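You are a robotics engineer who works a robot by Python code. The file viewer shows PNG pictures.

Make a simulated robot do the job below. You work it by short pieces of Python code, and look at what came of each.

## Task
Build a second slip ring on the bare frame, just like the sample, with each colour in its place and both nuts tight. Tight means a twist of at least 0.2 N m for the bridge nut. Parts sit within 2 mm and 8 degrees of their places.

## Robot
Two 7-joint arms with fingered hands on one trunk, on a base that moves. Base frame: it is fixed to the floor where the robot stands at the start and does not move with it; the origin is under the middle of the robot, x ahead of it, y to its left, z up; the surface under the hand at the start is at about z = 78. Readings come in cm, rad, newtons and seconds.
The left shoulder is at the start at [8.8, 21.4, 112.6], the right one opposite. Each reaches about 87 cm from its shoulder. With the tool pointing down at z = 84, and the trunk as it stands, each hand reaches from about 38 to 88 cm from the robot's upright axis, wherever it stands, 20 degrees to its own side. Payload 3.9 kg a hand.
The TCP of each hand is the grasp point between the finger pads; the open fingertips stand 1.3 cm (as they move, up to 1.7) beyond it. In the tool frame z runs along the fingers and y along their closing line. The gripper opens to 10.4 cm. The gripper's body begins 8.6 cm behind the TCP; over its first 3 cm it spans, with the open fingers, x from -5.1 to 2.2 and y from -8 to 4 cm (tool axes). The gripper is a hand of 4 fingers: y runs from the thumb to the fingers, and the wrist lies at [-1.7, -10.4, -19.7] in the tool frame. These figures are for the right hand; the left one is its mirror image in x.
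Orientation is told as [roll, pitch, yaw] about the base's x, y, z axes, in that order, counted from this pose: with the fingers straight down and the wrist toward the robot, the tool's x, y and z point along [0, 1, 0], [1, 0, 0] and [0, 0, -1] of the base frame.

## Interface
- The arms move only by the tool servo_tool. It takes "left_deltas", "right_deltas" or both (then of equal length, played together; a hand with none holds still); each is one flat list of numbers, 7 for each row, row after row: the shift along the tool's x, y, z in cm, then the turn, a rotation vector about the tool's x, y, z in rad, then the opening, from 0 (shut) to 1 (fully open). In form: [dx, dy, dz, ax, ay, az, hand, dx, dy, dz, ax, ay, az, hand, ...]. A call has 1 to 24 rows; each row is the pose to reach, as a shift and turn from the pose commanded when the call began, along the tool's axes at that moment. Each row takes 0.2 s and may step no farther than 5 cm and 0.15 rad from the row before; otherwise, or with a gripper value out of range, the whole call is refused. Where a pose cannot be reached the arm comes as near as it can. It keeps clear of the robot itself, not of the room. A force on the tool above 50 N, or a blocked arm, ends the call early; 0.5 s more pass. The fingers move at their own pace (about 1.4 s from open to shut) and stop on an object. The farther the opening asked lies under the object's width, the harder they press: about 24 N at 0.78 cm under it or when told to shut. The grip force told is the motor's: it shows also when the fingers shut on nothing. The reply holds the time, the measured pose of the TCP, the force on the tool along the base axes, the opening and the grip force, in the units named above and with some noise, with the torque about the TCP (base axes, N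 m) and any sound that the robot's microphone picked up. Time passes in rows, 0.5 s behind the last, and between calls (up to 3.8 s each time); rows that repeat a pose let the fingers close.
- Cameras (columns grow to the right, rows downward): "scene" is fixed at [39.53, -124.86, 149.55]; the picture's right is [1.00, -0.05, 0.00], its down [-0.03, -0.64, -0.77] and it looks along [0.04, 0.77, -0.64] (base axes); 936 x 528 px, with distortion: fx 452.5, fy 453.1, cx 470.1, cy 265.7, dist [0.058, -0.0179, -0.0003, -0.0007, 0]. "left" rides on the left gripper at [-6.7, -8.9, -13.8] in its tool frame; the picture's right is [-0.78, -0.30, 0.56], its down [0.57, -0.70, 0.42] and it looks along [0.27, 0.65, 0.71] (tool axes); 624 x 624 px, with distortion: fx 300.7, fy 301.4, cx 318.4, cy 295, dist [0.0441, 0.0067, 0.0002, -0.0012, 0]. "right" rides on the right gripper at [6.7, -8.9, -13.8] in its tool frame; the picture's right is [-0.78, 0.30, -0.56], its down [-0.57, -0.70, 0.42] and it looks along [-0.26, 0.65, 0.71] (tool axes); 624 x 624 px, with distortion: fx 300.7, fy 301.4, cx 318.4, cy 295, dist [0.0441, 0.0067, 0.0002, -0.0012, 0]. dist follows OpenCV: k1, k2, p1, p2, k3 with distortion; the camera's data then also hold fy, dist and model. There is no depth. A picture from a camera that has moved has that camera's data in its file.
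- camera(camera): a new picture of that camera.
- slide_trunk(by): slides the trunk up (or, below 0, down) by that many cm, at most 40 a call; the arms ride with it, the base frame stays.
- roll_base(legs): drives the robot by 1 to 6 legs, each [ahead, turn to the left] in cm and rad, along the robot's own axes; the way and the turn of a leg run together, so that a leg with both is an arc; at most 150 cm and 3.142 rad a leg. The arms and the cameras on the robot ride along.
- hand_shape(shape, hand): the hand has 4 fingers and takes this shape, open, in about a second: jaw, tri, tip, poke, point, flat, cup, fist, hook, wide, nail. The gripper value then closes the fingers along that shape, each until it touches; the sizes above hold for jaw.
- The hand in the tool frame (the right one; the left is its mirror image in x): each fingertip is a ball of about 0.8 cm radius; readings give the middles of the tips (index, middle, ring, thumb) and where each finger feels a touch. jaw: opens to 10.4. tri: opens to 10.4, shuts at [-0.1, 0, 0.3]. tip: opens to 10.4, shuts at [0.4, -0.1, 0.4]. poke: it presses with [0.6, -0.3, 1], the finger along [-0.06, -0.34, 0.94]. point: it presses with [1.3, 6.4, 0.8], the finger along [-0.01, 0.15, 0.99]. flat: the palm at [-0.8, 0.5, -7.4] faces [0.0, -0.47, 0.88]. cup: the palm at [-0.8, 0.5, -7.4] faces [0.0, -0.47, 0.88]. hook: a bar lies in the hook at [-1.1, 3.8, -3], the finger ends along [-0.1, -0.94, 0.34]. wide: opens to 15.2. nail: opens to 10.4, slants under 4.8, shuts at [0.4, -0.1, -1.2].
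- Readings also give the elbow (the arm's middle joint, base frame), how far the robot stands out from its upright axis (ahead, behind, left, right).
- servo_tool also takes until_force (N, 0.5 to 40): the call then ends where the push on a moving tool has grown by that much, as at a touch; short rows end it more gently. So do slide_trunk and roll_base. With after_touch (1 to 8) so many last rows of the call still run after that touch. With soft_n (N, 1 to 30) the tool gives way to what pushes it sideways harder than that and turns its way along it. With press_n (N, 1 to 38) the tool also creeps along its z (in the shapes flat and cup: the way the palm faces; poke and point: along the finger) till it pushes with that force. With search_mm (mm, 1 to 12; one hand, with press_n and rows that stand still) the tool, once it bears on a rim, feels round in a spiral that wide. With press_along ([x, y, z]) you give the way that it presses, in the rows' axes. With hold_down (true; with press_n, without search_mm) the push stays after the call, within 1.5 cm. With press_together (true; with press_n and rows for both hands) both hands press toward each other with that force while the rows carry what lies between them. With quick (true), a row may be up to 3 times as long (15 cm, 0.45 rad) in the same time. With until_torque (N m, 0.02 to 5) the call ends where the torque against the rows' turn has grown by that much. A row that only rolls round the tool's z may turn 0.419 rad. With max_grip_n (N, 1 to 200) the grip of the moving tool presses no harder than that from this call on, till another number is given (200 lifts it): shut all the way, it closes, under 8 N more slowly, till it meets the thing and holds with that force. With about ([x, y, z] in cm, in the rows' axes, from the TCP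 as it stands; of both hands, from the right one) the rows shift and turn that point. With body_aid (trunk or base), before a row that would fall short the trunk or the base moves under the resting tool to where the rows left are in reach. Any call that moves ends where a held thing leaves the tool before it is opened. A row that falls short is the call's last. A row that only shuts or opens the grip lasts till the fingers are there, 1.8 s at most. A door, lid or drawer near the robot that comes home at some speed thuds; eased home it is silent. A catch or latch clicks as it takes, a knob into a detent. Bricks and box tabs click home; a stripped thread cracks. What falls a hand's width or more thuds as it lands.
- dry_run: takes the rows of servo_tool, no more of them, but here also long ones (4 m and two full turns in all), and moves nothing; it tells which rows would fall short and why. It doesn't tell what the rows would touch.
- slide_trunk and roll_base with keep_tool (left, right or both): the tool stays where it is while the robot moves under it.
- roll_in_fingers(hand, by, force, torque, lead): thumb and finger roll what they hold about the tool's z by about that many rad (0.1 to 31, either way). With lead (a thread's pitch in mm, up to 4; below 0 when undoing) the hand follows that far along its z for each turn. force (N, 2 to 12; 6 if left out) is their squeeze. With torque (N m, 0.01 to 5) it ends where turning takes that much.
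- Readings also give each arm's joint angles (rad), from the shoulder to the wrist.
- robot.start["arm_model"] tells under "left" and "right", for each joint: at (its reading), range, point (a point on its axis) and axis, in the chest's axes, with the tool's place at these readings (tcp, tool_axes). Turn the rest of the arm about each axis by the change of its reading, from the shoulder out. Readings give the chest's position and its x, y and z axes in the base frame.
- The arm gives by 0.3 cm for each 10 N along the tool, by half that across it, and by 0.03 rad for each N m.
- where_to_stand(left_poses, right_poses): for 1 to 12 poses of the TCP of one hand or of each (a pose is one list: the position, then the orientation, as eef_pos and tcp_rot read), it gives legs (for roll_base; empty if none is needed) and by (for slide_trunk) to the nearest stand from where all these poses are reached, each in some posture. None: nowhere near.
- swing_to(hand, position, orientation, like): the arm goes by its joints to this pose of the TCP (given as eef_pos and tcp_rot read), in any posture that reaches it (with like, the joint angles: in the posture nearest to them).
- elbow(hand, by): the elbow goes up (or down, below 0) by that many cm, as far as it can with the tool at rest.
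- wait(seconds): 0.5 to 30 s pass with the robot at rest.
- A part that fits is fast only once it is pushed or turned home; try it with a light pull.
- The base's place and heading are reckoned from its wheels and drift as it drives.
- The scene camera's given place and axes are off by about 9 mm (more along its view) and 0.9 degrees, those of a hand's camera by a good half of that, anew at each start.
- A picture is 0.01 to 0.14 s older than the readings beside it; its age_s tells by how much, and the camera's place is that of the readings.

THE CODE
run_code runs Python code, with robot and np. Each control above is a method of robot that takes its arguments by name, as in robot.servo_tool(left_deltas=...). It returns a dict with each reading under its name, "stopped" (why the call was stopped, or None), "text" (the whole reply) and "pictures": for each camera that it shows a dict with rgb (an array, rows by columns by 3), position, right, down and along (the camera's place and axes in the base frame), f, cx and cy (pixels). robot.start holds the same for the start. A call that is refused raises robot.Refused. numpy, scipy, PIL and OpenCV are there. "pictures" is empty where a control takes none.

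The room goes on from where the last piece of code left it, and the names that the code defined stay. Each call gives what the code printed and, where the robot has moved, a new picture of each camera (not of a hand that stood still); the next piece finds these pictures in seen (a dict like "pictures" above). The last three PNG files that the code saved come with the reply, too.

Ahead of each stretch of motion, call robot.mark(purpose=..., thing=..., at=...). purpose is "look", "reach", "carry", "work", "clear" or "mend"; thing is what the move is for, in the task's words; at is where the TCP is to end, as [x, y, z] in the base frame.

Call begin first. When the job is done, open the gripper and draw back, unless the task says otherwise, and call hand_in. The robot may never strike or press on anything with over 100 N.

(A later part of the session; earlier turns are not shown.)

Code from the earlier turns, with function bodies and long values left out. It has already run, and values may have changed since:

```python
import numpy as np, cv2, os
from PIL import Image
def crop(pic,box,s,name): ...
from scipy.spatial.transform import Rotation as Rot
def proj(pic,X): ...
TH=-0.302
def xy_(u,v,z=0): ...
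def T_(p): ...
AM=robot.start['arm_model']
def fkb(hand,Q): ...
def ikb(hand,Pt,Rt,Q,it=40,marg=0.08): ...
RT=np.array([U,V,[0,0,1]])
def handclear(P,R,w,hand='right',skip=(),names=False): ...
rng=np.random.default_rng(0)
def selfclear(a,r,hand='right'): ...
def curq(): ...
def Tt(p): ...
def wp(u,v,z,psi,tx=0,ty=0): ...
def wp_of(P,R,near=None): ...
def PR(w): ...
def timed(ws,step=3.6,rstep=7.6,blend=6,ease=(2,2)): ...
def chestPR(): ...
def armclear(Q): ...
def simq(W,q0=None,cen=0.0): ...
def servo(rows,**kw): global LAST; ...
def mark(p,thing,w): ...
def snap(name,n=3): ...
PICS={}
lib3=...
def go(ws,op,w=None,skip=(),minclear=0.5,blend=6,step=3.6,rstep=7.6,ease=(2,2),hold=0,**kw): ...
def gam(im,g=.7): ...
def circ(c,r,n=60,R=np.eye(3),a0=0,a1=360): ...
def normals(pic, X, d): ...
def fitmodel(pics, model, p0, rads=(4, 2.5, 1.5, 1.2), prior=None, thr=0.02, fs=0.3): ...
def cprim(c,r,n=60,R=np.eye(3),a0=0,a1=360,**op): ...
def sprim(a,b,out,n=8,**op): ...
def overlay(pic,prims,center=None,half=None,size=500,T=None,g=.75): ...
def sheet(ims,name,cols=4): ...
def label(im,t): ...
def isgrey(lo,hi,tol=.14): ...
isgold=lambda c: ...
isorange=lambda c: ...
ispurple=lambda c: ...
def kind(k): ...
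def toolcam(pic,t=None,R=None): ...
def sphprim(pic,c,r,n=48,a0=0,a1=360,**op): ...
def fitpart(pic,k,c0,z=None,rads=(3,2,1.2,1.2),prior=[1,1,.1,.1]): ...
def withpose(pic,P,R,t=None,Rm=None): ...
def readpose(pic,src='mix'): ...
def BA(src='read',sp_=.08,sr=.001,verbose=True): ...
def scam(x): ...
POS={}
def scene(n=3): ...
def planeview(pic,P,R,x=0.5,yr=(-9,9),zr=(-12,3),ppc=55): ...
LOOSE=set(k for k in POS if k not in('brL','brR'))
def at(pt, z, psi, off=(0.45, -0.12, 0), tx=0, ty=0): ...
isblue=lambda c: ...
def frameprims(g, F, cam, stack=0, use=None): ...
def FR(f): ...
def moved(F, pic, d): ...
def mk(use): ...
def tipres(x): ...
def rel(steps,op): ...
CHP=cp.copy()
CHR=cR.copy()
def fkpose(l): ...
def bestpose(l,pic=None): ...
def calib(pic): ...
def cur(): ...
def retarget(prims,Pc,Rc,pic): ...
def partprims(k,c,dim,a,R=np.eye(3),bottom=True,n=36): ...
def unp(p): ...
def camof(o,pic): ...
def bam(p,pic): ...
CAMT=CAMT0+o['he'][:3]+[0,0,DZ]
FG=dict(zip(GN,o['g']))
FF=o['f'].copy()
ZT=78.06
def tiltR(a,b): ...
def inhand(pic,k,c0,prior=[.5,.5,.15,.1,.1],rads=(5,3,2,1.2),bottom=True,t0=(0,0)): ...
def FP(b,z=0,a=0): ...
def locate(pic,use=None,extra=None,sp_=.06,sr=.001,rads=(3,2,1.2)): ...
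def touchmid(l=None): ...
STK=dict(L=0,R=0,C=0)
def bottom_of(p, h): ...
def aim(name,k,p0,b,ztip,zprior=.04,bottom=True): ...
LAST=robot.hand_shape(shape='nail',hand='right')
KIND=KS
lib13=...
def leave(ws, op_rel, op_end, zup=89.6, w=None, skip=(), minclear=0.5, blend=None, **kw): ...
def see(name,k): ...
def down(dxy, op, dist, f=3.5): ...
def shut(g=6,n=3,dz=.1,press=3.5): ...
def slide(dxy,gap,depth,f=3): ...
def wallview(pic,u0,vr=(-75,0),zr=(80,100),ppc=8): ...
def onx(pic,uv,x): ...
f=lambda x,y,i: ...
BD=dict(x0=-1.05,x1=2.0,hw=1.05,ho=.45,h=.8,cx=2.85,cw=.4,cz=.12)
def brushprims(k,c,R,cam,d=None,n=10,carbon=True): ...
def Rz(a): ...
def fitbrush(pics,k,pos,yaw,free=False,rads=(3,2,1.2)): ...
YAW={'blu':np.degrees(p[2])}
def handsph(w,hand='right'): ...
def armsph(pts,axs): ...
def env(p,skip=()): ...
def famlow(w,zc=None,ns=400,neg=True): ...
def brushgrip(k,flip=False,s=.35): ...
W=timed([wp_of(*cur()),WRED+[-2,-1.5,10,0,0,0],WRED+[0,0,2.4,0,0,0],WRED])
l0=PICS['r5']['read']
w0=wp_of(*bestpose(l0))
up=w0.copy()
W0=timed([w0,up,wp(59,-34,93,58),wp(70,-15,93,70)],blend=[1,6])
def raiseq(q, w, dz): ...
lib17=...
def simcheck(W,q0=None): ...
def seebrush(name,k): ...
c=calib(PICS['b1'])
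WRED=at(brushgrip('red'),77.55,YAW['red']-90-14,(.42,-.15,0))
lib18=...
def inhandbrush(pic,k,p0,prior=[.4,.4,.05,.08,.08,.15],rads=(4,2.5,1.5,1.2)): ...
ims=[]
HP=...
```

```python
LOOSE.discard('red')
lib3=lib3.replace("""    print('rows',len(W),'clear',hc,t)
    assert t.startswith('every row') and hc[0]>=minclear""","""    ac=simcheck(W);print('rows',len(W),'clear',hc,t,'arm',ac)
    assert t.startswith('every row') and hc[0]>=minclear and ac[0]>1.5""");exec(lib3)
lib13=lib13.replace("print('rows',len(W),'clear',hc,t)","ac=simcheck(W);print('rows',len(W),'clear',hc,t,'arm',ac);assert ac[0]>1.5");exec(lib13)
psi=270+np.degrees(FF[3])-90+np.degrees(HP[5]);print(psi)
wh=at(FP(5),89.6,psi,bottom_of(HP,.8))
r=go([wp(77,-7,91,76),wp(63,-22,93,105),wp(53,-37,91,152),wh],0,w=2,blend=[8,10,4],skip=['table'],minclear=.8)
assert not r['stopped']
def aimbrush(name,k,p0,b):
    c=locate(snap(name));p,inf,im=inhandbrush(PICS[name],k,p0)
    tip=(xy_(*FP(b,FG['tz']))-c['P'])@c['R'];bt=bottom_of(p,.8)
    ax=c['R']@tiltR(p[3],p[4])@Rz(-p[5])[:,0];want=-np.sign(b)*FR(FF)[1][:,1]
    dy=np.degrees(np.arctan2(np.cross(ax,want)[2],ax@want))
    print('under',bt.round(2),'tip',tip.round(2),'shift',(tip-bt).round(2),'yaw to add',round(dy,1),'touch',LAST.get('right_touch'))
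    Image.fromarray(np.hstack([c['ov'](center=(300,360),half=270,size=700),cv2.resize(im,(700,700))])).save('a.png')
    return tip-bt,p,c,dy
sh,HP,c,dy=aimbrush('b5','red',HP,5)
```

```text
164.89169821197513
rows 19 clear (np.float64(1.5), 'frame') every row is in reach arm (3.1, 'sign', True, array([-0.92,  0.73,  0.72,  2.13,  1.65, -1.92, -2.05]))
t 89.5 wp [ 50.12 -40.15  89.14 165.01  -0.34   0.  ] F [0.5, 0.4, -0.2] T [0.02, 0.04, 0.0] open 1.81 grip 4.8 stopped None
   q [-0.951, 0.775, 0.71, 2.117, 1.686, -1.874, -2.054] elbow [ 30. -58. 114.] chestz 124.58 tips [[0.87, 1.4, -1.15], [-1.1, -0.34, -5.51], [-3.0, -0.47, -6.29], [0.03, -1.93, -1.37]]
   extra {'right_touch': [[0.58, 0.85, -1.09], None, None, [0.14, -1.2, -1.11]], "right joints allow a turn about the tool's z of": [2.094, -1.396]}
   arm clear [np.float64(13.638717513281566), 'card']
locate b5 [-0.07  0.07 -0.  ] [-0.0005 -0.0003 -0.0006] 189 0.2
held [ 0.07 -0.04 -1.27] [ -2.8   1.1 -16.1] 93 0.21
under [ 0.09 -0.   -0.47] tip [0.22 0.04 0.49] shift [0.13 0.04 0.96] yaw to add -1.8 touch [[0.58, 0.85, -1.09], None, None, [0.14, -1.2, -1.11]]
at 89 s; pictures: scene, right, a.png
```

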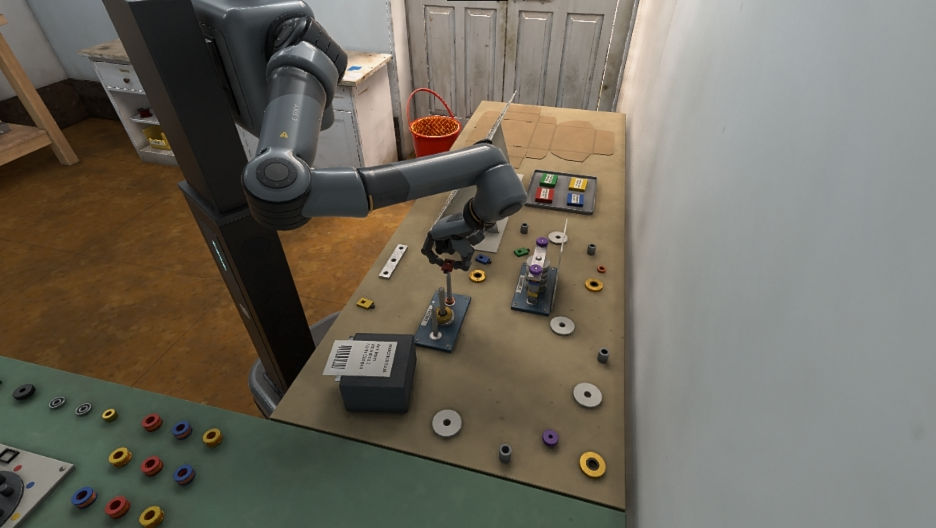

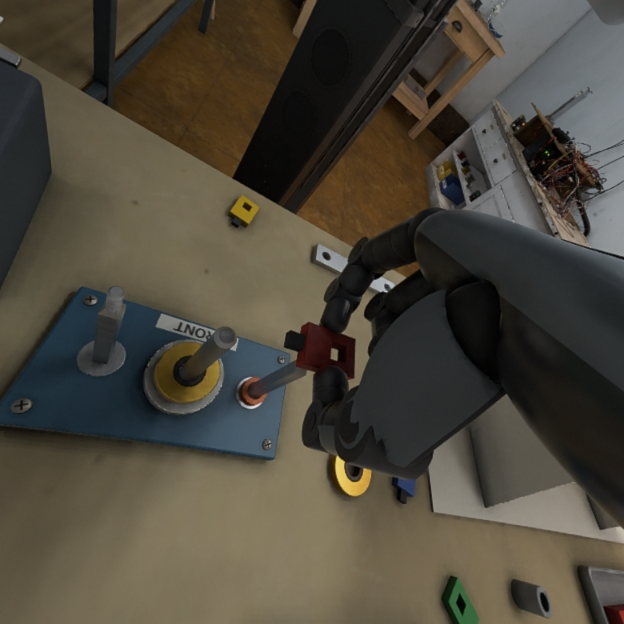

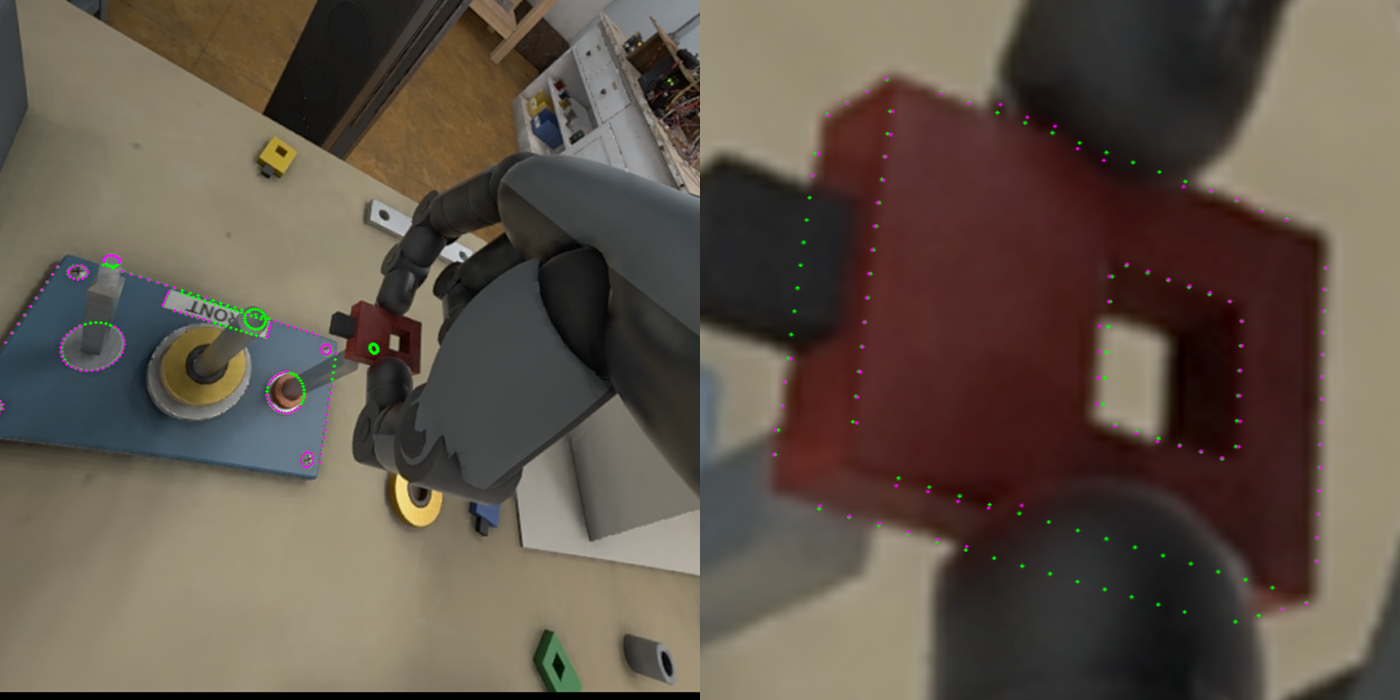

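```python
def slide(dxy,gap,depth,f=3,dyaw=0,slow=None):
    dz=list(np.arange(gap-.15,.2,-.45)[::-1])+[gap+.15,gap+.45,gap+.85];z=dz[-1]
    n=int(np.ceil((depth-z)/(slow or .5)));dz+=list(np.linspace(z,depth,n+1)[1:])
    P0,R0=cur();dn=R0.T@np.array([0,0,-1.])
    return servo(rel([np.r_[np.r_[dxy,0]+dn*z,-dn*np.radians(dyaw)] for z in dz],0),until_force=f)
r=slide([.12,.04],.96,5.2,dyaw=-1.5,slow=.4)
snap('b6');crop(PICS['b6'],(200,270,420,470),4,'a.png')
```

```text
t 92.6 wp [ 50.04 -40.33  83.87 163.52   0.06  -0.17] F [0.1, 0.5, -0.3] T [-0.03, -0.01, 0.01] open 1.87 grip 4.4 stopped None
   q [-0.902, 0.754, 0.578, 2.025, 1.58, -1.785, -2.11] elbow [ 30. -58. 113.] chestz 124.58 tips [[0.86, 1.58, -1.24], [-1.1, -0.34, -5.51], [-3.0, -0.47, -6.29], [0.07, -1.87, -1.43]]
   extra {'right_touch': [[0.73, 1.0, -1.26], None, None, [0.19, -1.28, -1.19]], "right joints allow a turn about the tool's z of": [2.094, -1.571]}
at 93 s; pictures: scene, right, a.png
```

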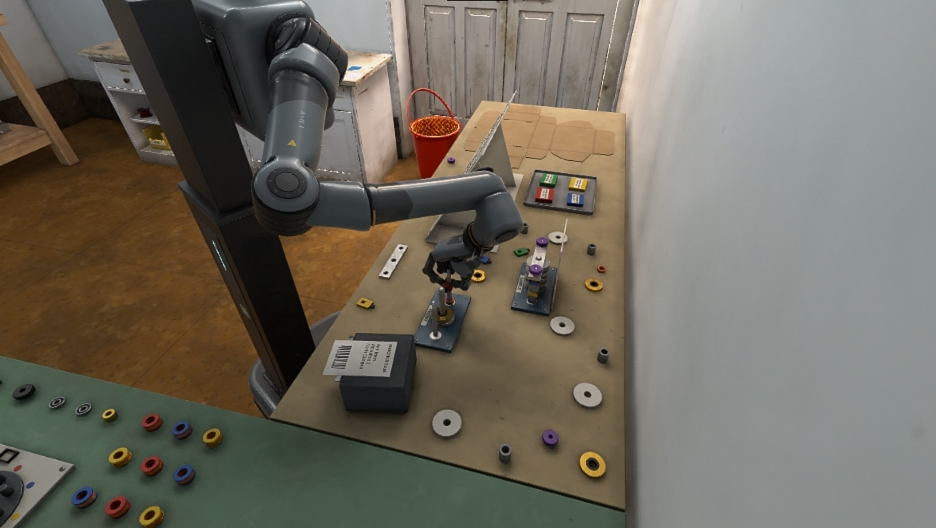

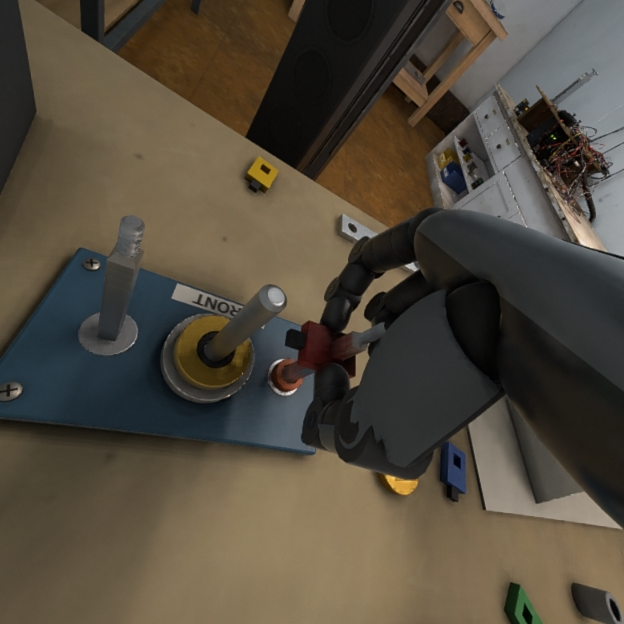

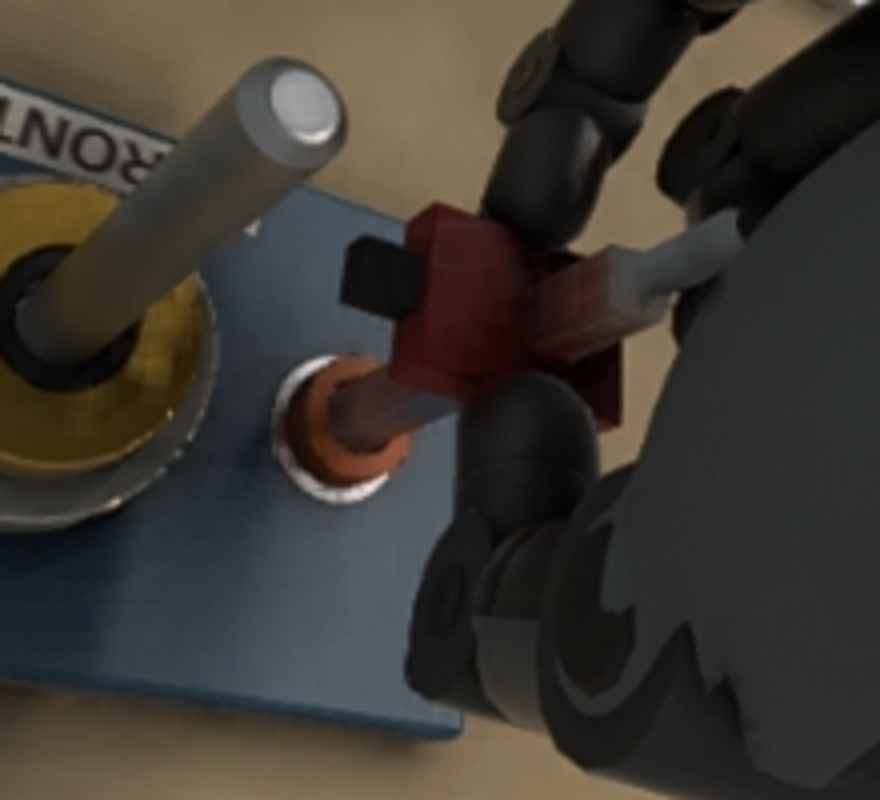

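```python
mark('clear','red brush',wp(50,-40.3,90,163))
r=servo(rel([[0,0,0]],.31))
snap('b7');crop(PICS['b7'],(150,270,420,470),4,'a.png')
```

```text
t 94.1 wp [ 50.05 -40.32  83.92 163.52   0.06  -0.11] F [0.6, 0.5, 0.5] T [0.0, 0.03, 0.02] open 3.16 grip 0.1 stopped None
   q [-0.904, 0.754, 0.579, 2.026, 1.58, -1.785, -2.108] elbow [ 30. -58. 113.] chestz 124.58 tips [[0.94, 2.27, -1.19], [-1.04, -0.36, -4.61], [-3.1, -0.64, -5.4], [-0.08, -2.55, -1.22]]
   extra {'left_mean force': [-0.2, 0.0, -0.07], 'right_mean force': [0.18, -0.01, 0.11], 'right_touch': [None, [-0.43, 0.06, -2.65], None, None], "right joints allow a turn about the tool's z of": [2.094, -1.571]}
at 94 s; pictures: scene, right, a.png
```

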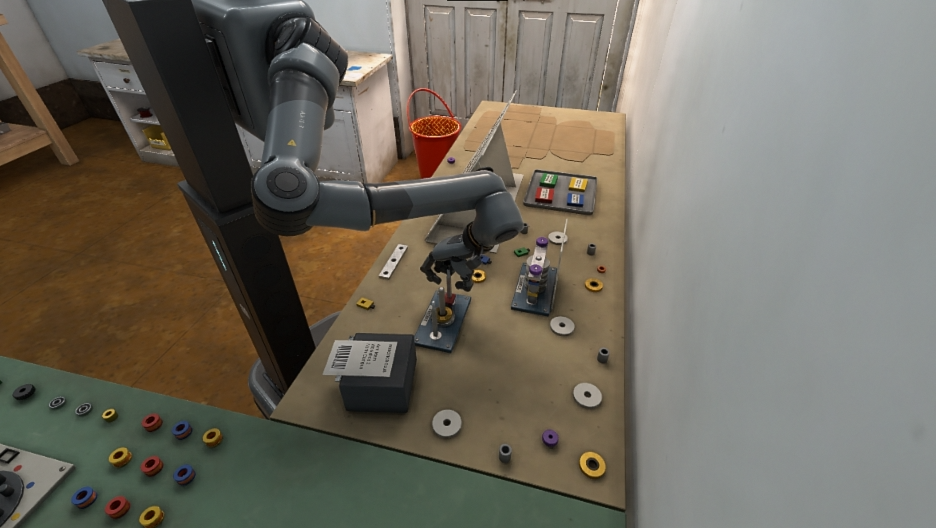

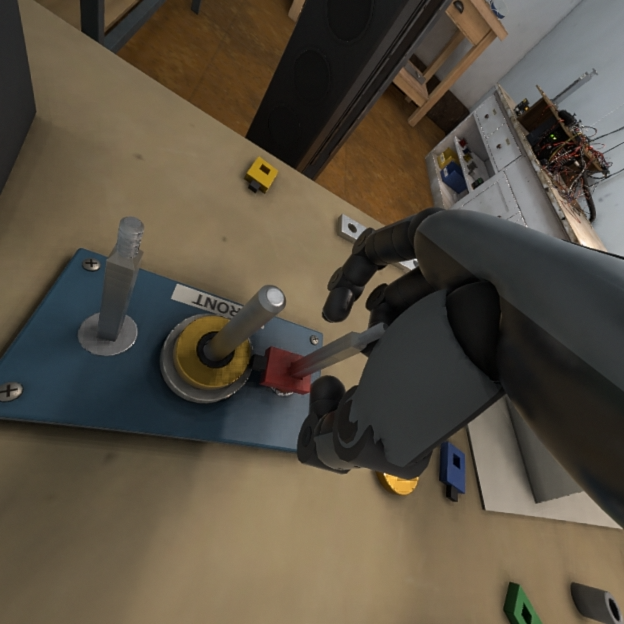

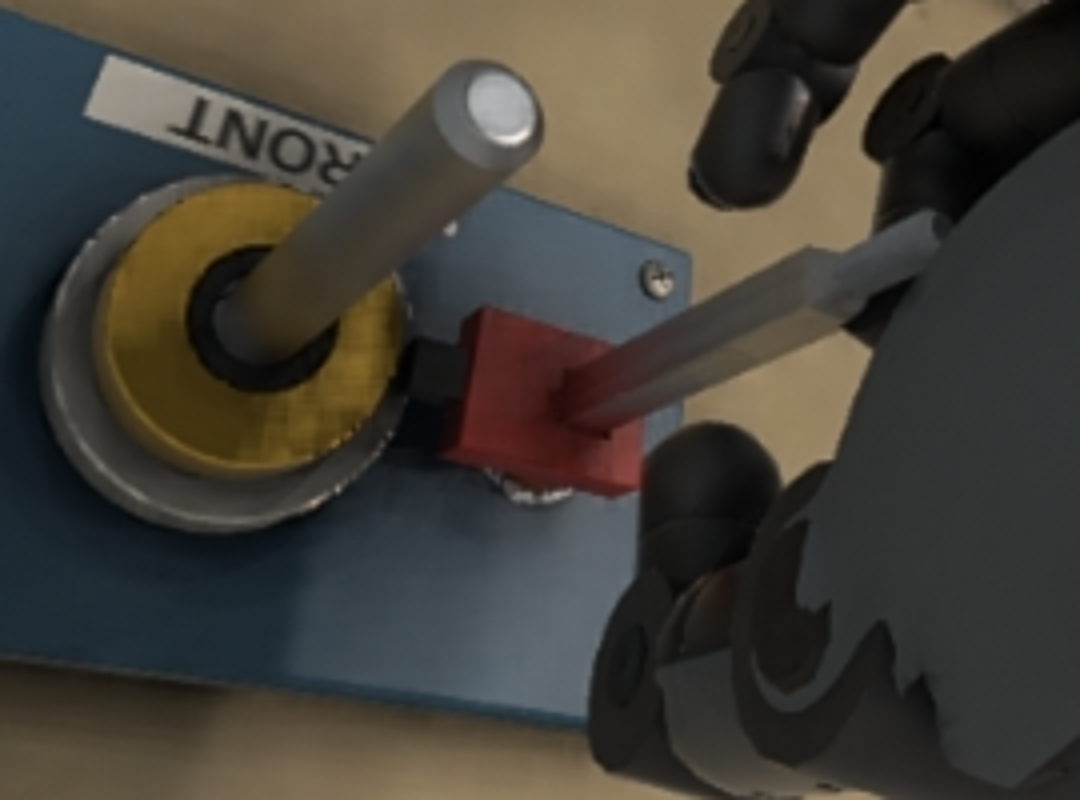

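```python
lib19=r'''
def chkbrush(c,k,b,ztop):
    o,Rf=FR(FF);R0=Rf@Rz(-np.sign(b)*np.pi/2);c0=o+Rf@[0,b,ztop];v0=(c['position']-c0)@R0
    def model(p,pic):
        cc=c0+Rf@p[:3];R=R0@Rot.from_rotvec(p[3:]).as_matrix();return brushprims(k,cc,R,cc+R@v0,n=14)
    p,inf=fitmodel([c],model,np.zeros(6),rads=(4,2.5,1.5,1.2),prior=[.015,.015,.3,.03,.03,.1])
    print(k,'seat: off',p[:3].round(2),'deg',np.degrees(p[3:]).round(1),inf['n'],round(inf['rms'],2));return overlay(c,model(p,c),size=450,T=inf['T'][0])
def chkround(c,k,b,ztop,bottom=False):
    o,Rf=FR(FF);c0=o+Rf@[0,b,ztop];to=c['position']-c0;a=np.degrees(np.arctan2(to[1],to[0]));kk=KIND[k]
    model=lambda p,pic:partprims(k,c0+p,(kk['r'],kk['ri'],kk['h']),a,bottom=bottom,n=60)+[cprim(c0+p,kk['r']-.03,24,a0=a-75,a1=a+75,inside=kk['col'],thr=.01,w=.5)]
    p,inf=fitmodel([c],model,np.zeros(3),rads=(4,2.5,1.5,1.2),prior=[.01,.01,.3])
    print(k,'seat: off',p.round(2),inf['n'],round(inf['rms'],2));return overlay(c,model(p,c),size=450,T=inf['T'][0])
'''
exec(lib19)
c=locate(PICS['b7']);sheet([chkbrush(c,'red',5,.09+1.6),chkround(c,'ring',0,.09+1.6),chkround(c,'disc',0,.09+.8)],'a.png',3)
for k in['yel','blu']:
    p,inf,ims=fitbrush([locate(PICS['b5']),c],k,POS[k],YAW[k]);print(k,p[:2].round(2),np.degrees(p[2]),inf['n'],inf['rms'],POS[k],YAW[k])
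    if k=='yel': POS[k][:2]=p[:2];YAW[k]=np.degrees(p[2])
STK['L']=1.6
psis=np.arange(-90,181,15)
print('      ',' '.join(f'{p:4d}' for p in psis))
OPW=dict(disc=5,ring=4.8,sp=3.1,orr=3.1,nut=3.6)
for k in sorted(LOOSE):
    if kind(k) in OPW:
        z=77.6+(.6 if kind(k)=='sp' else 0)
        print(f'{k:6s}',' '.join(f"{min(9.9,handclear(*PR(at(POS[k],z,p,(.5,-.1,0))),OPW[kind(k)],skip=['table',k])):4.1f}" for p in psis))
for k in['grn','blu','yel']:
    for s_ in(-90,90):
        psi=YAW[k]+s_-14;print(k,round(psi),handclear(*PR(at(brushgrip(k),77.5,psi)),3.2,skip=['table',k],names=True),[(ty,handclear(*PR(at(brushgrip(k),78.75,psi,(.45,-.12,-1.25),0,ty)),3.2,skip=['table',k],names=True)) for ty in(-20,-10,10,20)])
```

```text
locate b7 [0.01 0.14 0.02] [-0.0004  0.0001 -0.0003] 130 0.23
red seat: off [0.03 0.02 0.11] deg [ 0.  -0.1  0. ] 75 0.22
ring seat: off [-0.01 -0.03 -0.15] 101 0.26
disc seat: off [ 0.  0. -0.] 4 0.0
locate b5 [-0.07  0.07 -0.  ] [-0.0005 -0.0003 -0.0006] 189 0.2
yel [ 31.24 -44.61] -11.443276289122522 125 0.14261422583678718 [ 31.12543745 -44.55498748  78.86      ] -12.159312207574168
locate b5 [-0.07  0.07 -0.  ] [-0.0005 -0.0003 -0.0006] 189 0.2
blu [ 53.14 -22.89] -19.71174052144859 104 0.15324384799991725 [ 53.16135924 -22.93479674  78.86      ] -19.872246657178085
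        -90  -75  -60  -45  -30  -15    0   15   30   45   60   75   90  105  120  135  150  165  180
disc1   3.8  4.1  3.2  1.9  1.3  1.7  1.9  2.7  2.5  3.0  2.0  0.3  0.3  1.9  2.7  1.5  1.7  1.0  1.5
disc2  -3.9 -3.1 -1.9 -0.9 -0.4  0.5  1.7  2.1  3.1  3.0  2.2  1.5  0.5 -0.9 -0.8 -0.9 -0.9 -1.4 -1.1
disc4  -1.0  1.7  3.2  2.0  1.2  0.7  0.7  1.1  1.9  1.9  1.7  1.6  0.7 -1.9 -4.1 -5.9 -7.1 -7.5 -7.3
disc5   1.7  2.0  2.0  1.9  1.1  0.7  0.6  0.9  1.6  2.9  4.1  5.0  5.1  3.9  2.4  1.2  0.3 -0.1 -0.2
nut1    1.4  2.1  1.6  0.7  0.3  0.5  1.2  1.4  1.3  1.4  1.9  2.1  2.5  2.7  1.4 -0.4 -1.5 -2.0 -1.7
nut2    4.1  3.1  2.2  1.3  0.6  1.1  1.9  1.5  1.1  1.7  2.4  2.7  3.3  3.1  2.1  1.0 -0.0 -0.0  1.7
or1    -2.2  0.1  0.3  1.2  0.7  0.3 -1.4 -2.3 -1.6 -0.0 -1.3 -1.3 -0.6 -3.1 -5.4 -7.1 -8.3 -8.7 -8.5
ring1  -2.0 -4.1 -2.9 -0.4  2.1  0.0  0.7  3.0  2.1  0.9 -0.3 -0.6 -0.3  0.4  1.2  1.3  1.4  1.7  2.0
ring2  -0.7  1.7  0.6 -1.4 -3.1 -3.4 -3.0 -2.3 -2.3 -1.3 -0.3 -1.6 -0.7 -1.6 -3.9 -5.6 -6.8 -7.2 -7.0
ring4  -2.4  0.2  1.8  0.6 -0.2 -0.7 -0.7 -0.3  0.5  0.4  0.4  0.6 -0.8 -3.4 -5.6 -7.4 -8.5 -9.0 -8.7
sp1     2.1  1.6 -0.5 -2.3 -3.4 -3.9 -3.7 -2.8 -3.0 -3.1 -0.4  2.1  2.1  2.0  2.2  1.6  1.0  0.6  0.6
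sp2     0.7  1.2  1.5  2.0  1.7  1.9  2.2  2.2  0.1 -0.9  0.1  2.3  0.4 -0.2 -2.4 -4.2 -5.4 -5.8 -5.6
sp3    -3.3 -0.6  0.8  0.3 -0.5 -0.8 -0.8 -0.5 -0.2 -0.5 -0.5 -0.3 -1.7 -4.3 -6.5 -8.3 -9.4 -9.9 -9.6
sp4     5.1  5.6  4.5  3.6  3.1  3.1  2.5  1.8  1.7  2.2  2.5  2.0  2.0  2.6  3.2  3.4  3.3  3.3  2.4
grn -64 (np.float64(-0.0), 'sample') [(-20, (np.float64(-0.1), 'sample')), (-10, (np.float64(-0.0), 'sample')), (10, (np.float64(-2.6), 'strut')), (20, (np.float64(-4.3), 'strut'))]
grn 116 (np.float64(-0.8), 'card') [(-20, (np.float64(-0.3), 'sample')), (-10, (np.float64(-0.3), 'sample')), (10, (np.float64(-3.1), 'card')), (20, (np.float64(-2.9), 'card'))]
blu -124 (np.float64(-0.0), 'signbase') [(-20, (np.float64(0.1), 'signbase')), (-10, (np.float64(0.0), 'signbase')), (10, (np.float64(-1.5), 'strut')), (20, (np.float64(-3.5), 'strut'))]
blu 56 (np.float64(-0.3), 'signbase') [(-20, (np.float64(-0.5), 'signbase')), (-10, (np.float64(-0.4), 'signbase')), (10, (np.float64(-0.2), 'signbase')), (20, (np.float64(-0.1), 'signbase'))]
yel -115 (np.float64(3.5), 'bridge') [(-20, (np.float64(2.2), 'frame')), (-10, (np.float64(3.6), 'bridge')), (10, (np.float64(3.4), 'bridge')), (20, (np.float64(3.3), 'bridge'))]
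yel 65 (np.float64(3.2), 'bridge') [(-20, (np.float64(2.8), 'bridge')), (-10, (np.float64(3.0), 'bridge')), (10, (np.float64(3.2), 'printer')), (20, (np.float64(1.7), 'printer'))]
at 94 s; pictures: a.png
```

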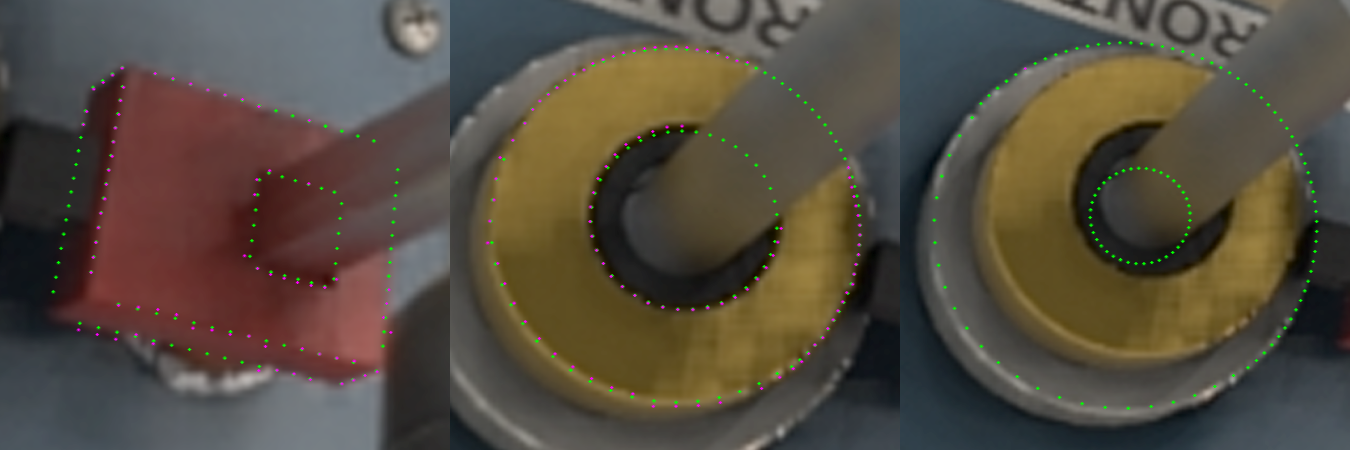

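```python
sp_=[calib(PICS[n]) for n in['s2','s11','r1','r3','d16','s10','d8']]
def sm(p,pic): return frameprims(FG,FR(p),pic['position'],use=('edge','label','screw'))
SF,inf=fitmodel(sp_,sm,[67.6,-30.5,FF[2],FF[3]],rads=(4,2.5,1.5,1.2),prior=[.3,.3,.05,.01]);print(SF,inf['n'],inf['rms'])
def elev(pic,F,a,br=(-8.2,8.2),zr=(-1,10.5),ppc=55):
    o,R=FR(F);bs=np.arange(br[1],br[0],-1/ppc);zs=np.arange(zr[1],zr[0],-1/ppc)
    X=o+a*R[:,0]+bs[None,:,None]*R[:,1]+zs[:,None,None]*R[:,2]
    q=proj(pic,X.reshape(-1,3)).reshape(len(zs),len(bs),2).astype(np.float32)
    im=gam(cv2.remap(pic['rgb'],q[...,0],q[...,1],cv2.INTER_CUBIC),.6)
    for z in np.arange(0,zr[1],.8): im[int(round((zr[1]-z)*ppc)),::5]=(0,255,255)
    return im
sheet([elev(p,SF,-1.07) for p in [sp_[i] for i in(1,2,4,5)]],'a.png',2)
sheet([elev(locate(PICS[n]),FF,1.07,(-3,8),(-1,4),90) for n in['b7']],'b.png',1)
```

```text
[ 67.75056278 -30.38939256  79.00815561  -0.01947998] 460 0.24924558655755005
locate b7 [0.01 0.14 0.02] [-0.0004  0.0001 -0.0003] 130 0.23
at 94 s; pictures: a.png, b.png
```

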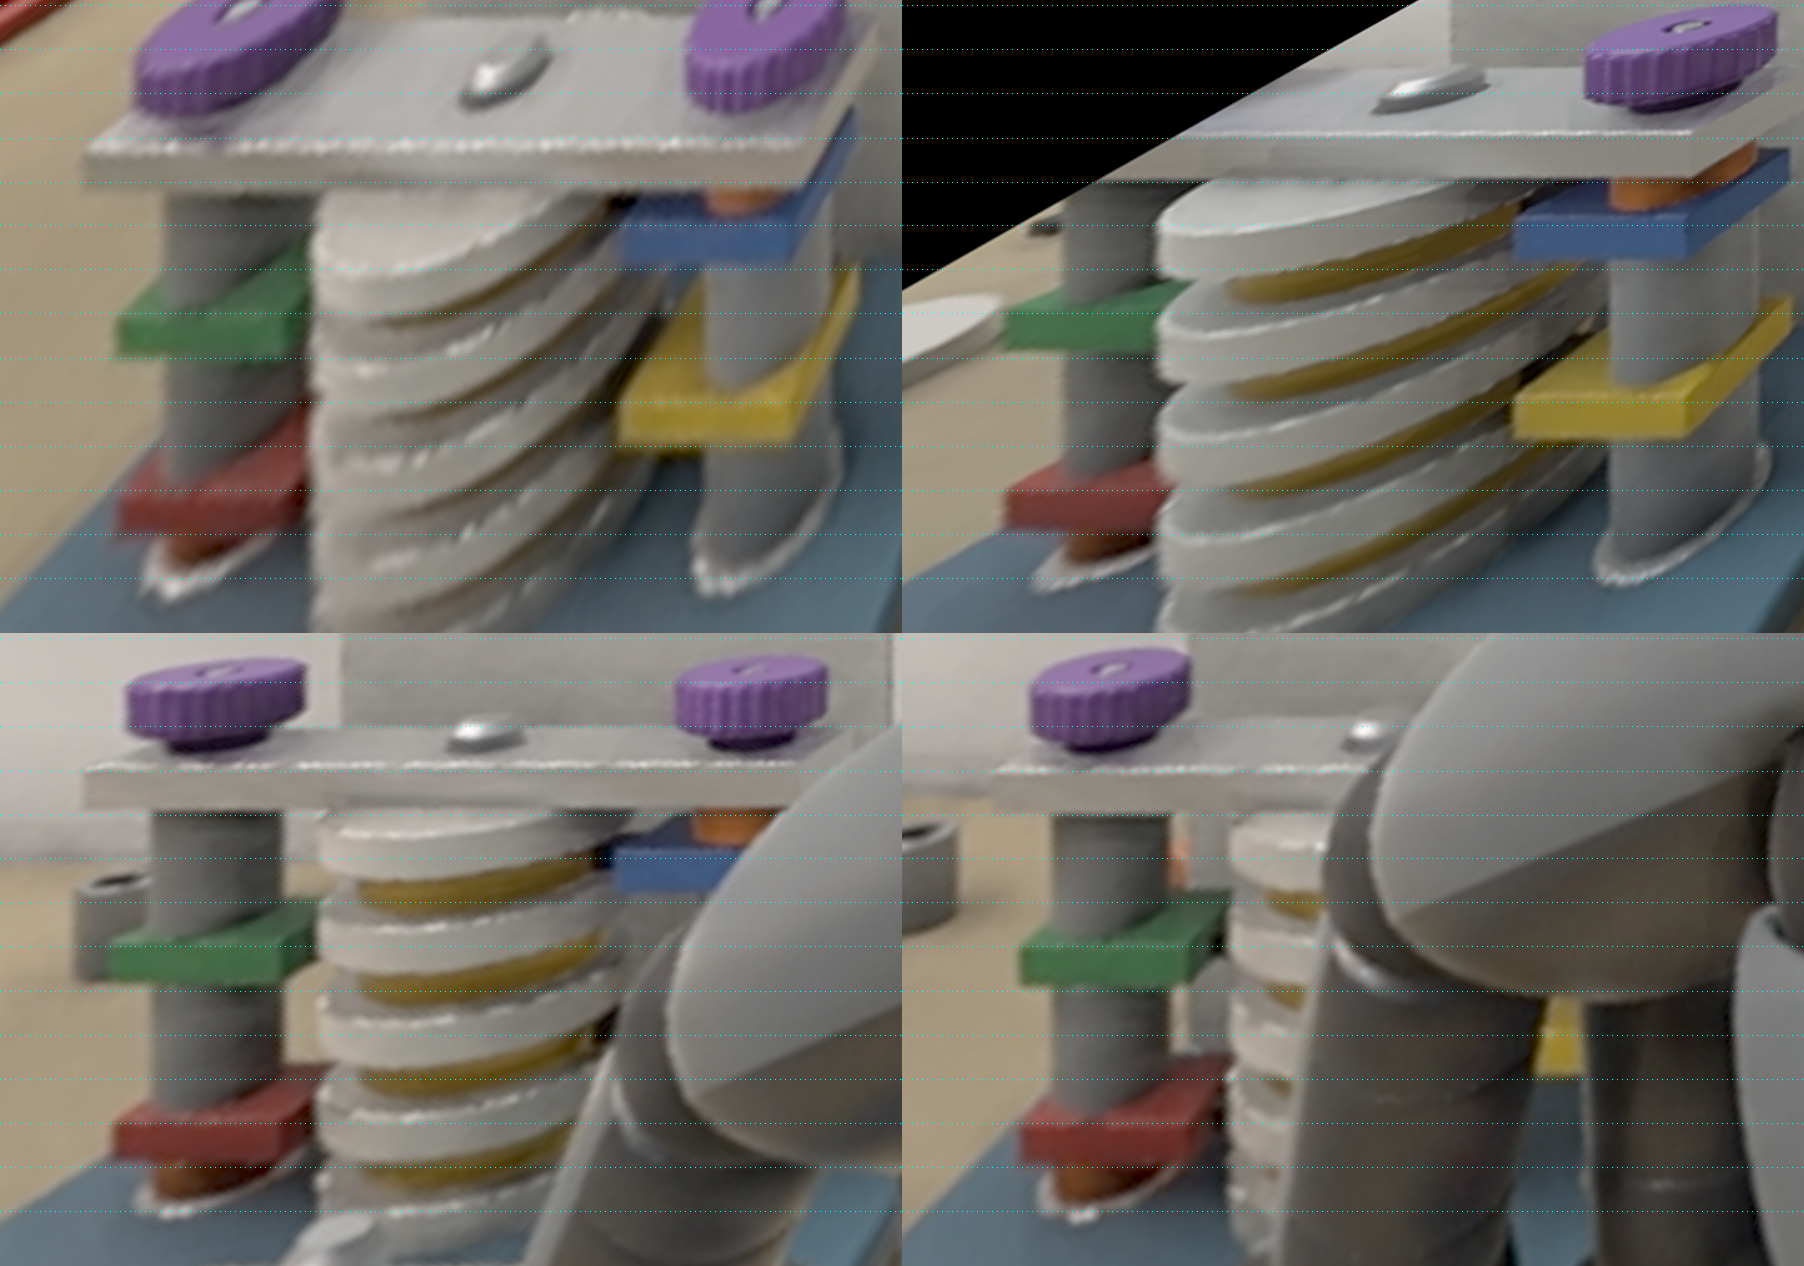

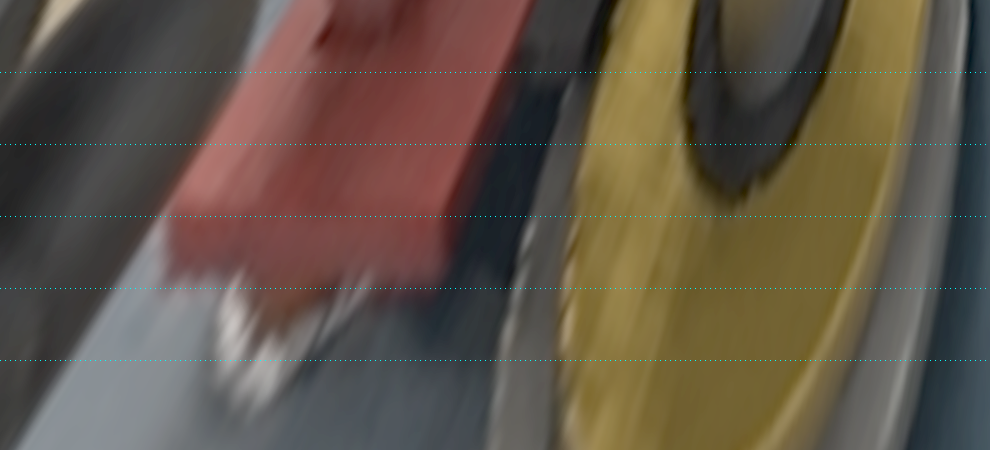

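```python
KIND['sp'].update(h=2.48)
WG=at(POS['sp4'],78.75,75,(.42,-.12,0))
mark('reach','grey spacer',WG)
leave([wp(57,-52,92,130),wp(67.5,-70.5,89,80),WG+[0,0,3.2,0,0,0]],.31,.31,skip=['table','sp4'],minclear=1,blend=[8,6])
x_,t_=see('g1','sp4')
```

```text
rows 18 clear (np.float64(2.4), 'frame') right hand would fall short: row 15, 16, 17, 18 (row 15: the arm is stretched; short by 3.1 cm and 0.105 rad; no clear posture reaches the last pose from here; it does with the tool turned by [-0.506, -0.122, 0.0] rad about the base axes; with body_aid the robot looks for a place from which the rows are in reach) arm (10.4, 'card', False, array([-0.67,  0.99,  1.13,  0.52,  1.63, -1.57, -1.93]))
Traceback (most recent call last):
  File "code67", line 5, in <module>
    leave([wp(57,-52,92,130),wp(67.5,-70.5,89,80),WG+[0,0,3.2,0,0,0]],.31,.31,skip=['table','sp4'],minclear=1,blend=[8,6])
    ~~~~~^^^^^^^^^^^^^^^^^^^^^^^^^^^^^^^^^^^^^^^^^^^^^^^^^^^^^^^^^^^^^^^^^^^^^^^^^^^^^^^^^^^^^^^^^^^^^^^^^^^^^^^^^^^^^^^^^
AssertionError
at 94 s; pictures: scene
```

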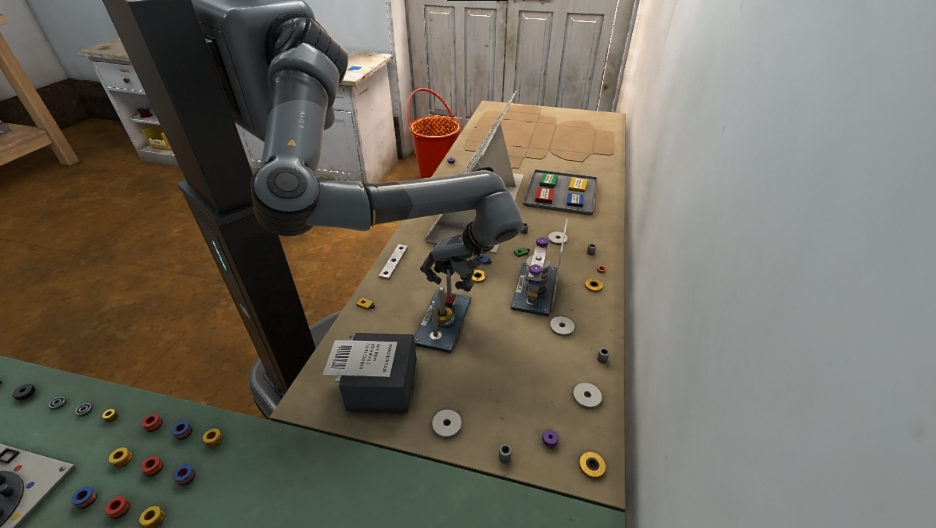

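```python
lib20=r'''
def armbest(ws,zc,ns=40):
    c,Rc=CHP.copy(),CHR;c[2]=zc;rg=np.array(AM['right']['range']);prs=[PR(w) for w in ws]
    Pt=np.repeat(np.array([(P-c)@Rc for P,R in prs]),ns,0);Rt=np.repeat(np.array([Rc.T@R for P,R in prs]),ns,0)
    Q=np.array([-.3,.7,.6,1.4,1,-1.2,-.5])+rng.normal(size=(len(Pt),7))*[.5,.5,.7,.3,.7,.3,1]
    Q,ok,pts,axs=ikb('right',Pt,Rt,np.clip(Q,rg[:,0]+.1,rg[:,1]-.1),40,.04);ok&=(Q[:,5]<0)&(Q[:,3]>.62)
    a,r=armsph(pts,axs);t=(a@Rc.T+c)@RT.T;o=env(t,skip=list(LOOSE));cl=np.min([(v-r).min(1) for v in o.values()],0)
    ok&=selfclear(a,r)>-2
    return np.where(ok,cl,-9).reshape(-1,ns).max(1)
def gw(k,psi,tx=0,ty=0):
    kd=kind(k);zb=dict(sp=1.95,nut=1.0).get(kd,.75)
    pt=brushgrip(k) if k in YAW else POS[k]
    return at(pt,ZT+zb,psi,(.5 if kd in('disc','ring') else .43,-.05 if kd in('disc','ring') else -.12,-1.25),tx,ty)
'''
exec(lib20)
psis=np.arange(-90,136,15)
print('          ',' '.join(f'{p:4d}' for p in psis))
for k in sorted(LOOSE):
    if kind(k) in OPW:
        ws=[gw(k,p) for p in psis]
        print(f'{k:6s}hand',' '.join(f"{min(9.9,handclear(*PR(w),OPW[kind(k)],skip=['table',k])):4.1f}" for w in ws))
        for zc in[124.6,116]:
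            print(f'{zc:10.0f}',' '.join('   .' if x<-8 else f'{min(x,9):4.0f}' for x in armbest(ws,zc)))
for b in(5,0,-5):
  for zc in[124.6,116,134]:
    print('post',b,zc,' '.join('   .' if x<-8 else f'{min(x,9):4.0f}' for x in armbest([at(FP(b),90,p) for p in psis],zc)))
```

```text
-90  -75  -60  -45  -30  -15    0   15   30   45   60   75   90  105  120  135
disc1 hand  3.8  4.1  3.2  1.9  1.3  1.6  1.9  2.7  2.5  3.0  2.0  0.3  0.2  1.8  2.7  1.4
       125   -2    1    0   -1   -1   -1   -1    0    2    4    2    0    0    2    4    5
       116    1    1    1    0   -1   -1   -1    0    3    4    2    0    0    2    4    5
disc2 hand -3.9 -3.1 -1.9 -1.0 -0.5  0.4  1.6  2.1  3.1  3.0  2.2  1.5  0.5 -0.9 -0.8 -0.9
       125   -2   -2    0    2    3    4    5    6    6    6    7    8    7    .    .    .
       116   -2   -2    0    2    3    4    5    5    7    5    6    7    7    4    2    0
disc4 hand -1.0  1.8  3.3  2.1  1.2  0.8  0.8  1.2  2.0  2.0  1.8  1.6  0.7 -1.9 -4.2 -5.9
       125    2    3    6    9    9    9    9    9    .    .    .    .    .    .    .    .
       116    2    3    6    9    9    9    9    9    9    7    .    .    .    .    .    .
disc5 hand  1.6  2.0  2.0  1.9  1.1  0.6  0.5  0.8  1.6  2.9  4.1  5.0  5.1  3.9  2.4  1.3
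       125    6    6    6    6    6    6    6    6    7    8    9    9    .    .    .    .
       116    7    6    6    6    6    6    6    6    7    8    9    9    9    9    9    9
nut1  hand  1.5  2.2  1.6  0.8  0.4  0.6  1.4  1.5  1.3  1.7  2.1  2.4  2.7  2.8  1.5 -0.3
       125    9    9    9    9    9    9    9    9    .    .    .    .    .    .    .    .
       116    9    9    9    9    9    9    9    9    9    .    .    .    .    .    .    .
nut2  hand  4.1  3.1  2.2  1.3  0.7  1.2  2.0  1.6  1.3  1.8  2.6  2.9  3.4  3.2  2.2  1.2
       125    .    .    .    .    .    9    9    9    9    9    9    9    7    5    3    1
       116    .    .    .    9    9    9    9    9    9    8    8    8    7    5    3    1
or1   hand -2.3  0.2  0.3  1.2  0.6  0.3 -1.4 -2.4 -1.7 -0.1 -1.2 -1.3 -0.5 -3.1 -5.3 -7.1
       125    .    2    5    6    3    1   -1   -2   -2   -0    2    2    .    .    .    .
       116    4    7    5    5    3    1   -1   -2   -2   -0    0    2   -0    .    .    .
ring1 hand -1.9 -4.1 -3.0 -0.4  2.0  0.0  0.7  3.0  2.1  0.9 -0.3 -0.6 -0.3  0.4  1.2  1.3
       125   -3   -4   -3   -0    2    5    7    7    5    4    4    4    5    7    5    4
       116   -3   -4   -3   -0    2    5    7    7    5    4    4    4    5    7    5    4
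ring2 hand -0.7  1.7  0.6 -1.4 -3.2 -3.4 -3.1 -2.4 -2.4 -1.3 -0.2 -1.6 -0.7 -1.6 -3.9 -5.6
       125    4    4    2   -0   -2   -2   -2   -2   -2   -1    1    3    .    .    .    .
       116    3    3    2   -0   -2   -2   -2   -2   -2   -1    1    3    1   -2    .    .
ring4 hand -2.4  0.3  1.8  0.7 -0.2 -0.6 -0.6 -0.2  0.6  0.5  0.4  0.6 -0.8 -3.4 -5.7 -7.4
       125    .    .    .    .    .    .    .    .    .    .    .    .    .    .    .    .
       116    .    6    9    9    9    9    .    .    .    .    .    .    .    .    .    .
sp1   hand  2.3  1.8 -0.3 -2.0 -3.2 -3.7 -3.5 -2.6 -2.8 -3.0 -0.5  2.1  2.4  2.4  2.4  1.8
       125   -4   -4   -4   -5   -5   -4   -4   -4   -3   -1   -1    1    2    4    5    5
       116   -4   -4   -5   -5   -5   -5   -5   -4   -2    1    2    1    2    4    5    6
sp2   hand  0.7  1.6  1.8  2.4  2.1  2.3  2.8  2.6  0.5 -0.4  0.5  2.5  0.5 -0.1 -2.4 -4.1
       125    .   -0    2    3    4    5    5    3    1   -0    0    3    2    .    .    .
       116    1    3    4    5    5    6    5    3    1   -0    0    3    2   -0    .    .
sp3   hand -3.4 -0.7  1.2  0.2 -0.5 -0.9 -0.8 -0.5 -0.2 -0.4 -0.5 -0.2 -1.6 -4.2 -6.5 -8.2
       125   -1   -1   -1    0    4    6    6    6    8    5    .    .    .    .    .    .
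       116   -1   -3   -3    1    4    4    7    7    8    6    3    .    .    .    .    .
sp4   hand  5.1  5.9  4.8  3.9  3.4  3.3  2.7  2.1  2.0  2.5  2.8  2.5  2.5  3.0  3.6  3.8
       125    9    9    9    9    9    9    9    9    .    .    .    .    .    .    .    .
       116    9    8    7    9    9    9    9    9    9    .    .    .    .    .    .    .
post 5 124.6    1    5    7    .    .    9    9    9    9    9    9    9    9    9    9    9
post 5 116    1    2    .    .    .    .    .    5    2    .    .    9    9    9    9    9
post 5 134    7    8    9    9    9    9    9    9    9    9    9    9    9    9    9    9
post 0 124.6    6    9    7    7    6    9    9    9    9    9    9    9    9    9    9    9
post 0 116    5    9    .    .    .    9   -2    4    3    .    9    9    9    9    9    9
post 0 134    9    9    9    9    9    9    9    9    9    9    9    9    9    9    9    9
post -5 124.6    9    9    9    9    9    9    9    9    9    9    9    9    9    9    9    9
post -5 116    4    5    1    5   -1   -3    1    .    7    9    9    9    9    9    9    3
post -5 134    9    9    9    9    9    9    9    9    9    9    9    9    9    9    9    9
at 94 s; pictures: none, as the robot has not moved
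```

```python
WG=gw('disc5',72)
mark('reach','white disc',WG)
leave([wp(53,-52,92.5,125),wp(57.5,-67.5,90,78),WG+[0,0,2.3,0,0,0]],.31,.475,skip=['table','disc5'],minclear=1,blend=[8,5])
x_,t_=see('e1','disc5')
```

```text
rows 19 clear (np.float64(3.0), 'frame') every row is in reach arm (10.4, 'card', True, array([-0.77,  0.71,  1.1 ,  0.87,  1.66, -1.54, -1.84]))
t 98.4 wp [ 57.89 -68.48  79.75  72.08   0.11   0.29] F [0.0, 0.0, -0.4] T [0.0, 0.0, -0.02] open 4.89 grip 0.2 stopped None
   q [-0.777, 0.717, 1.082, 0.871, 1.674, -1.531, -1.84] elbow [ 31. -57. 111.] chestz 124.58 tips [[1.01, 3.14, -1.13], [-1.1, -0.39, -4.61], [-3.1, -0.64, -5.4], [0.02, -3.38, -1.24]]
   extra {"right joints allow a turn about the tool's z of": [4.712, -0.349]}
   arm clear [np.float64(11.451361693417525), 'printer']
disc5 at [ 57.52 -68.3   78.86] was [ 57.43 -68.44  78.86] [2.51 0.66] 76 0.17 tool [0.44 0.04 0.92]
at 98 s; pictures: scene, right, a.png
```

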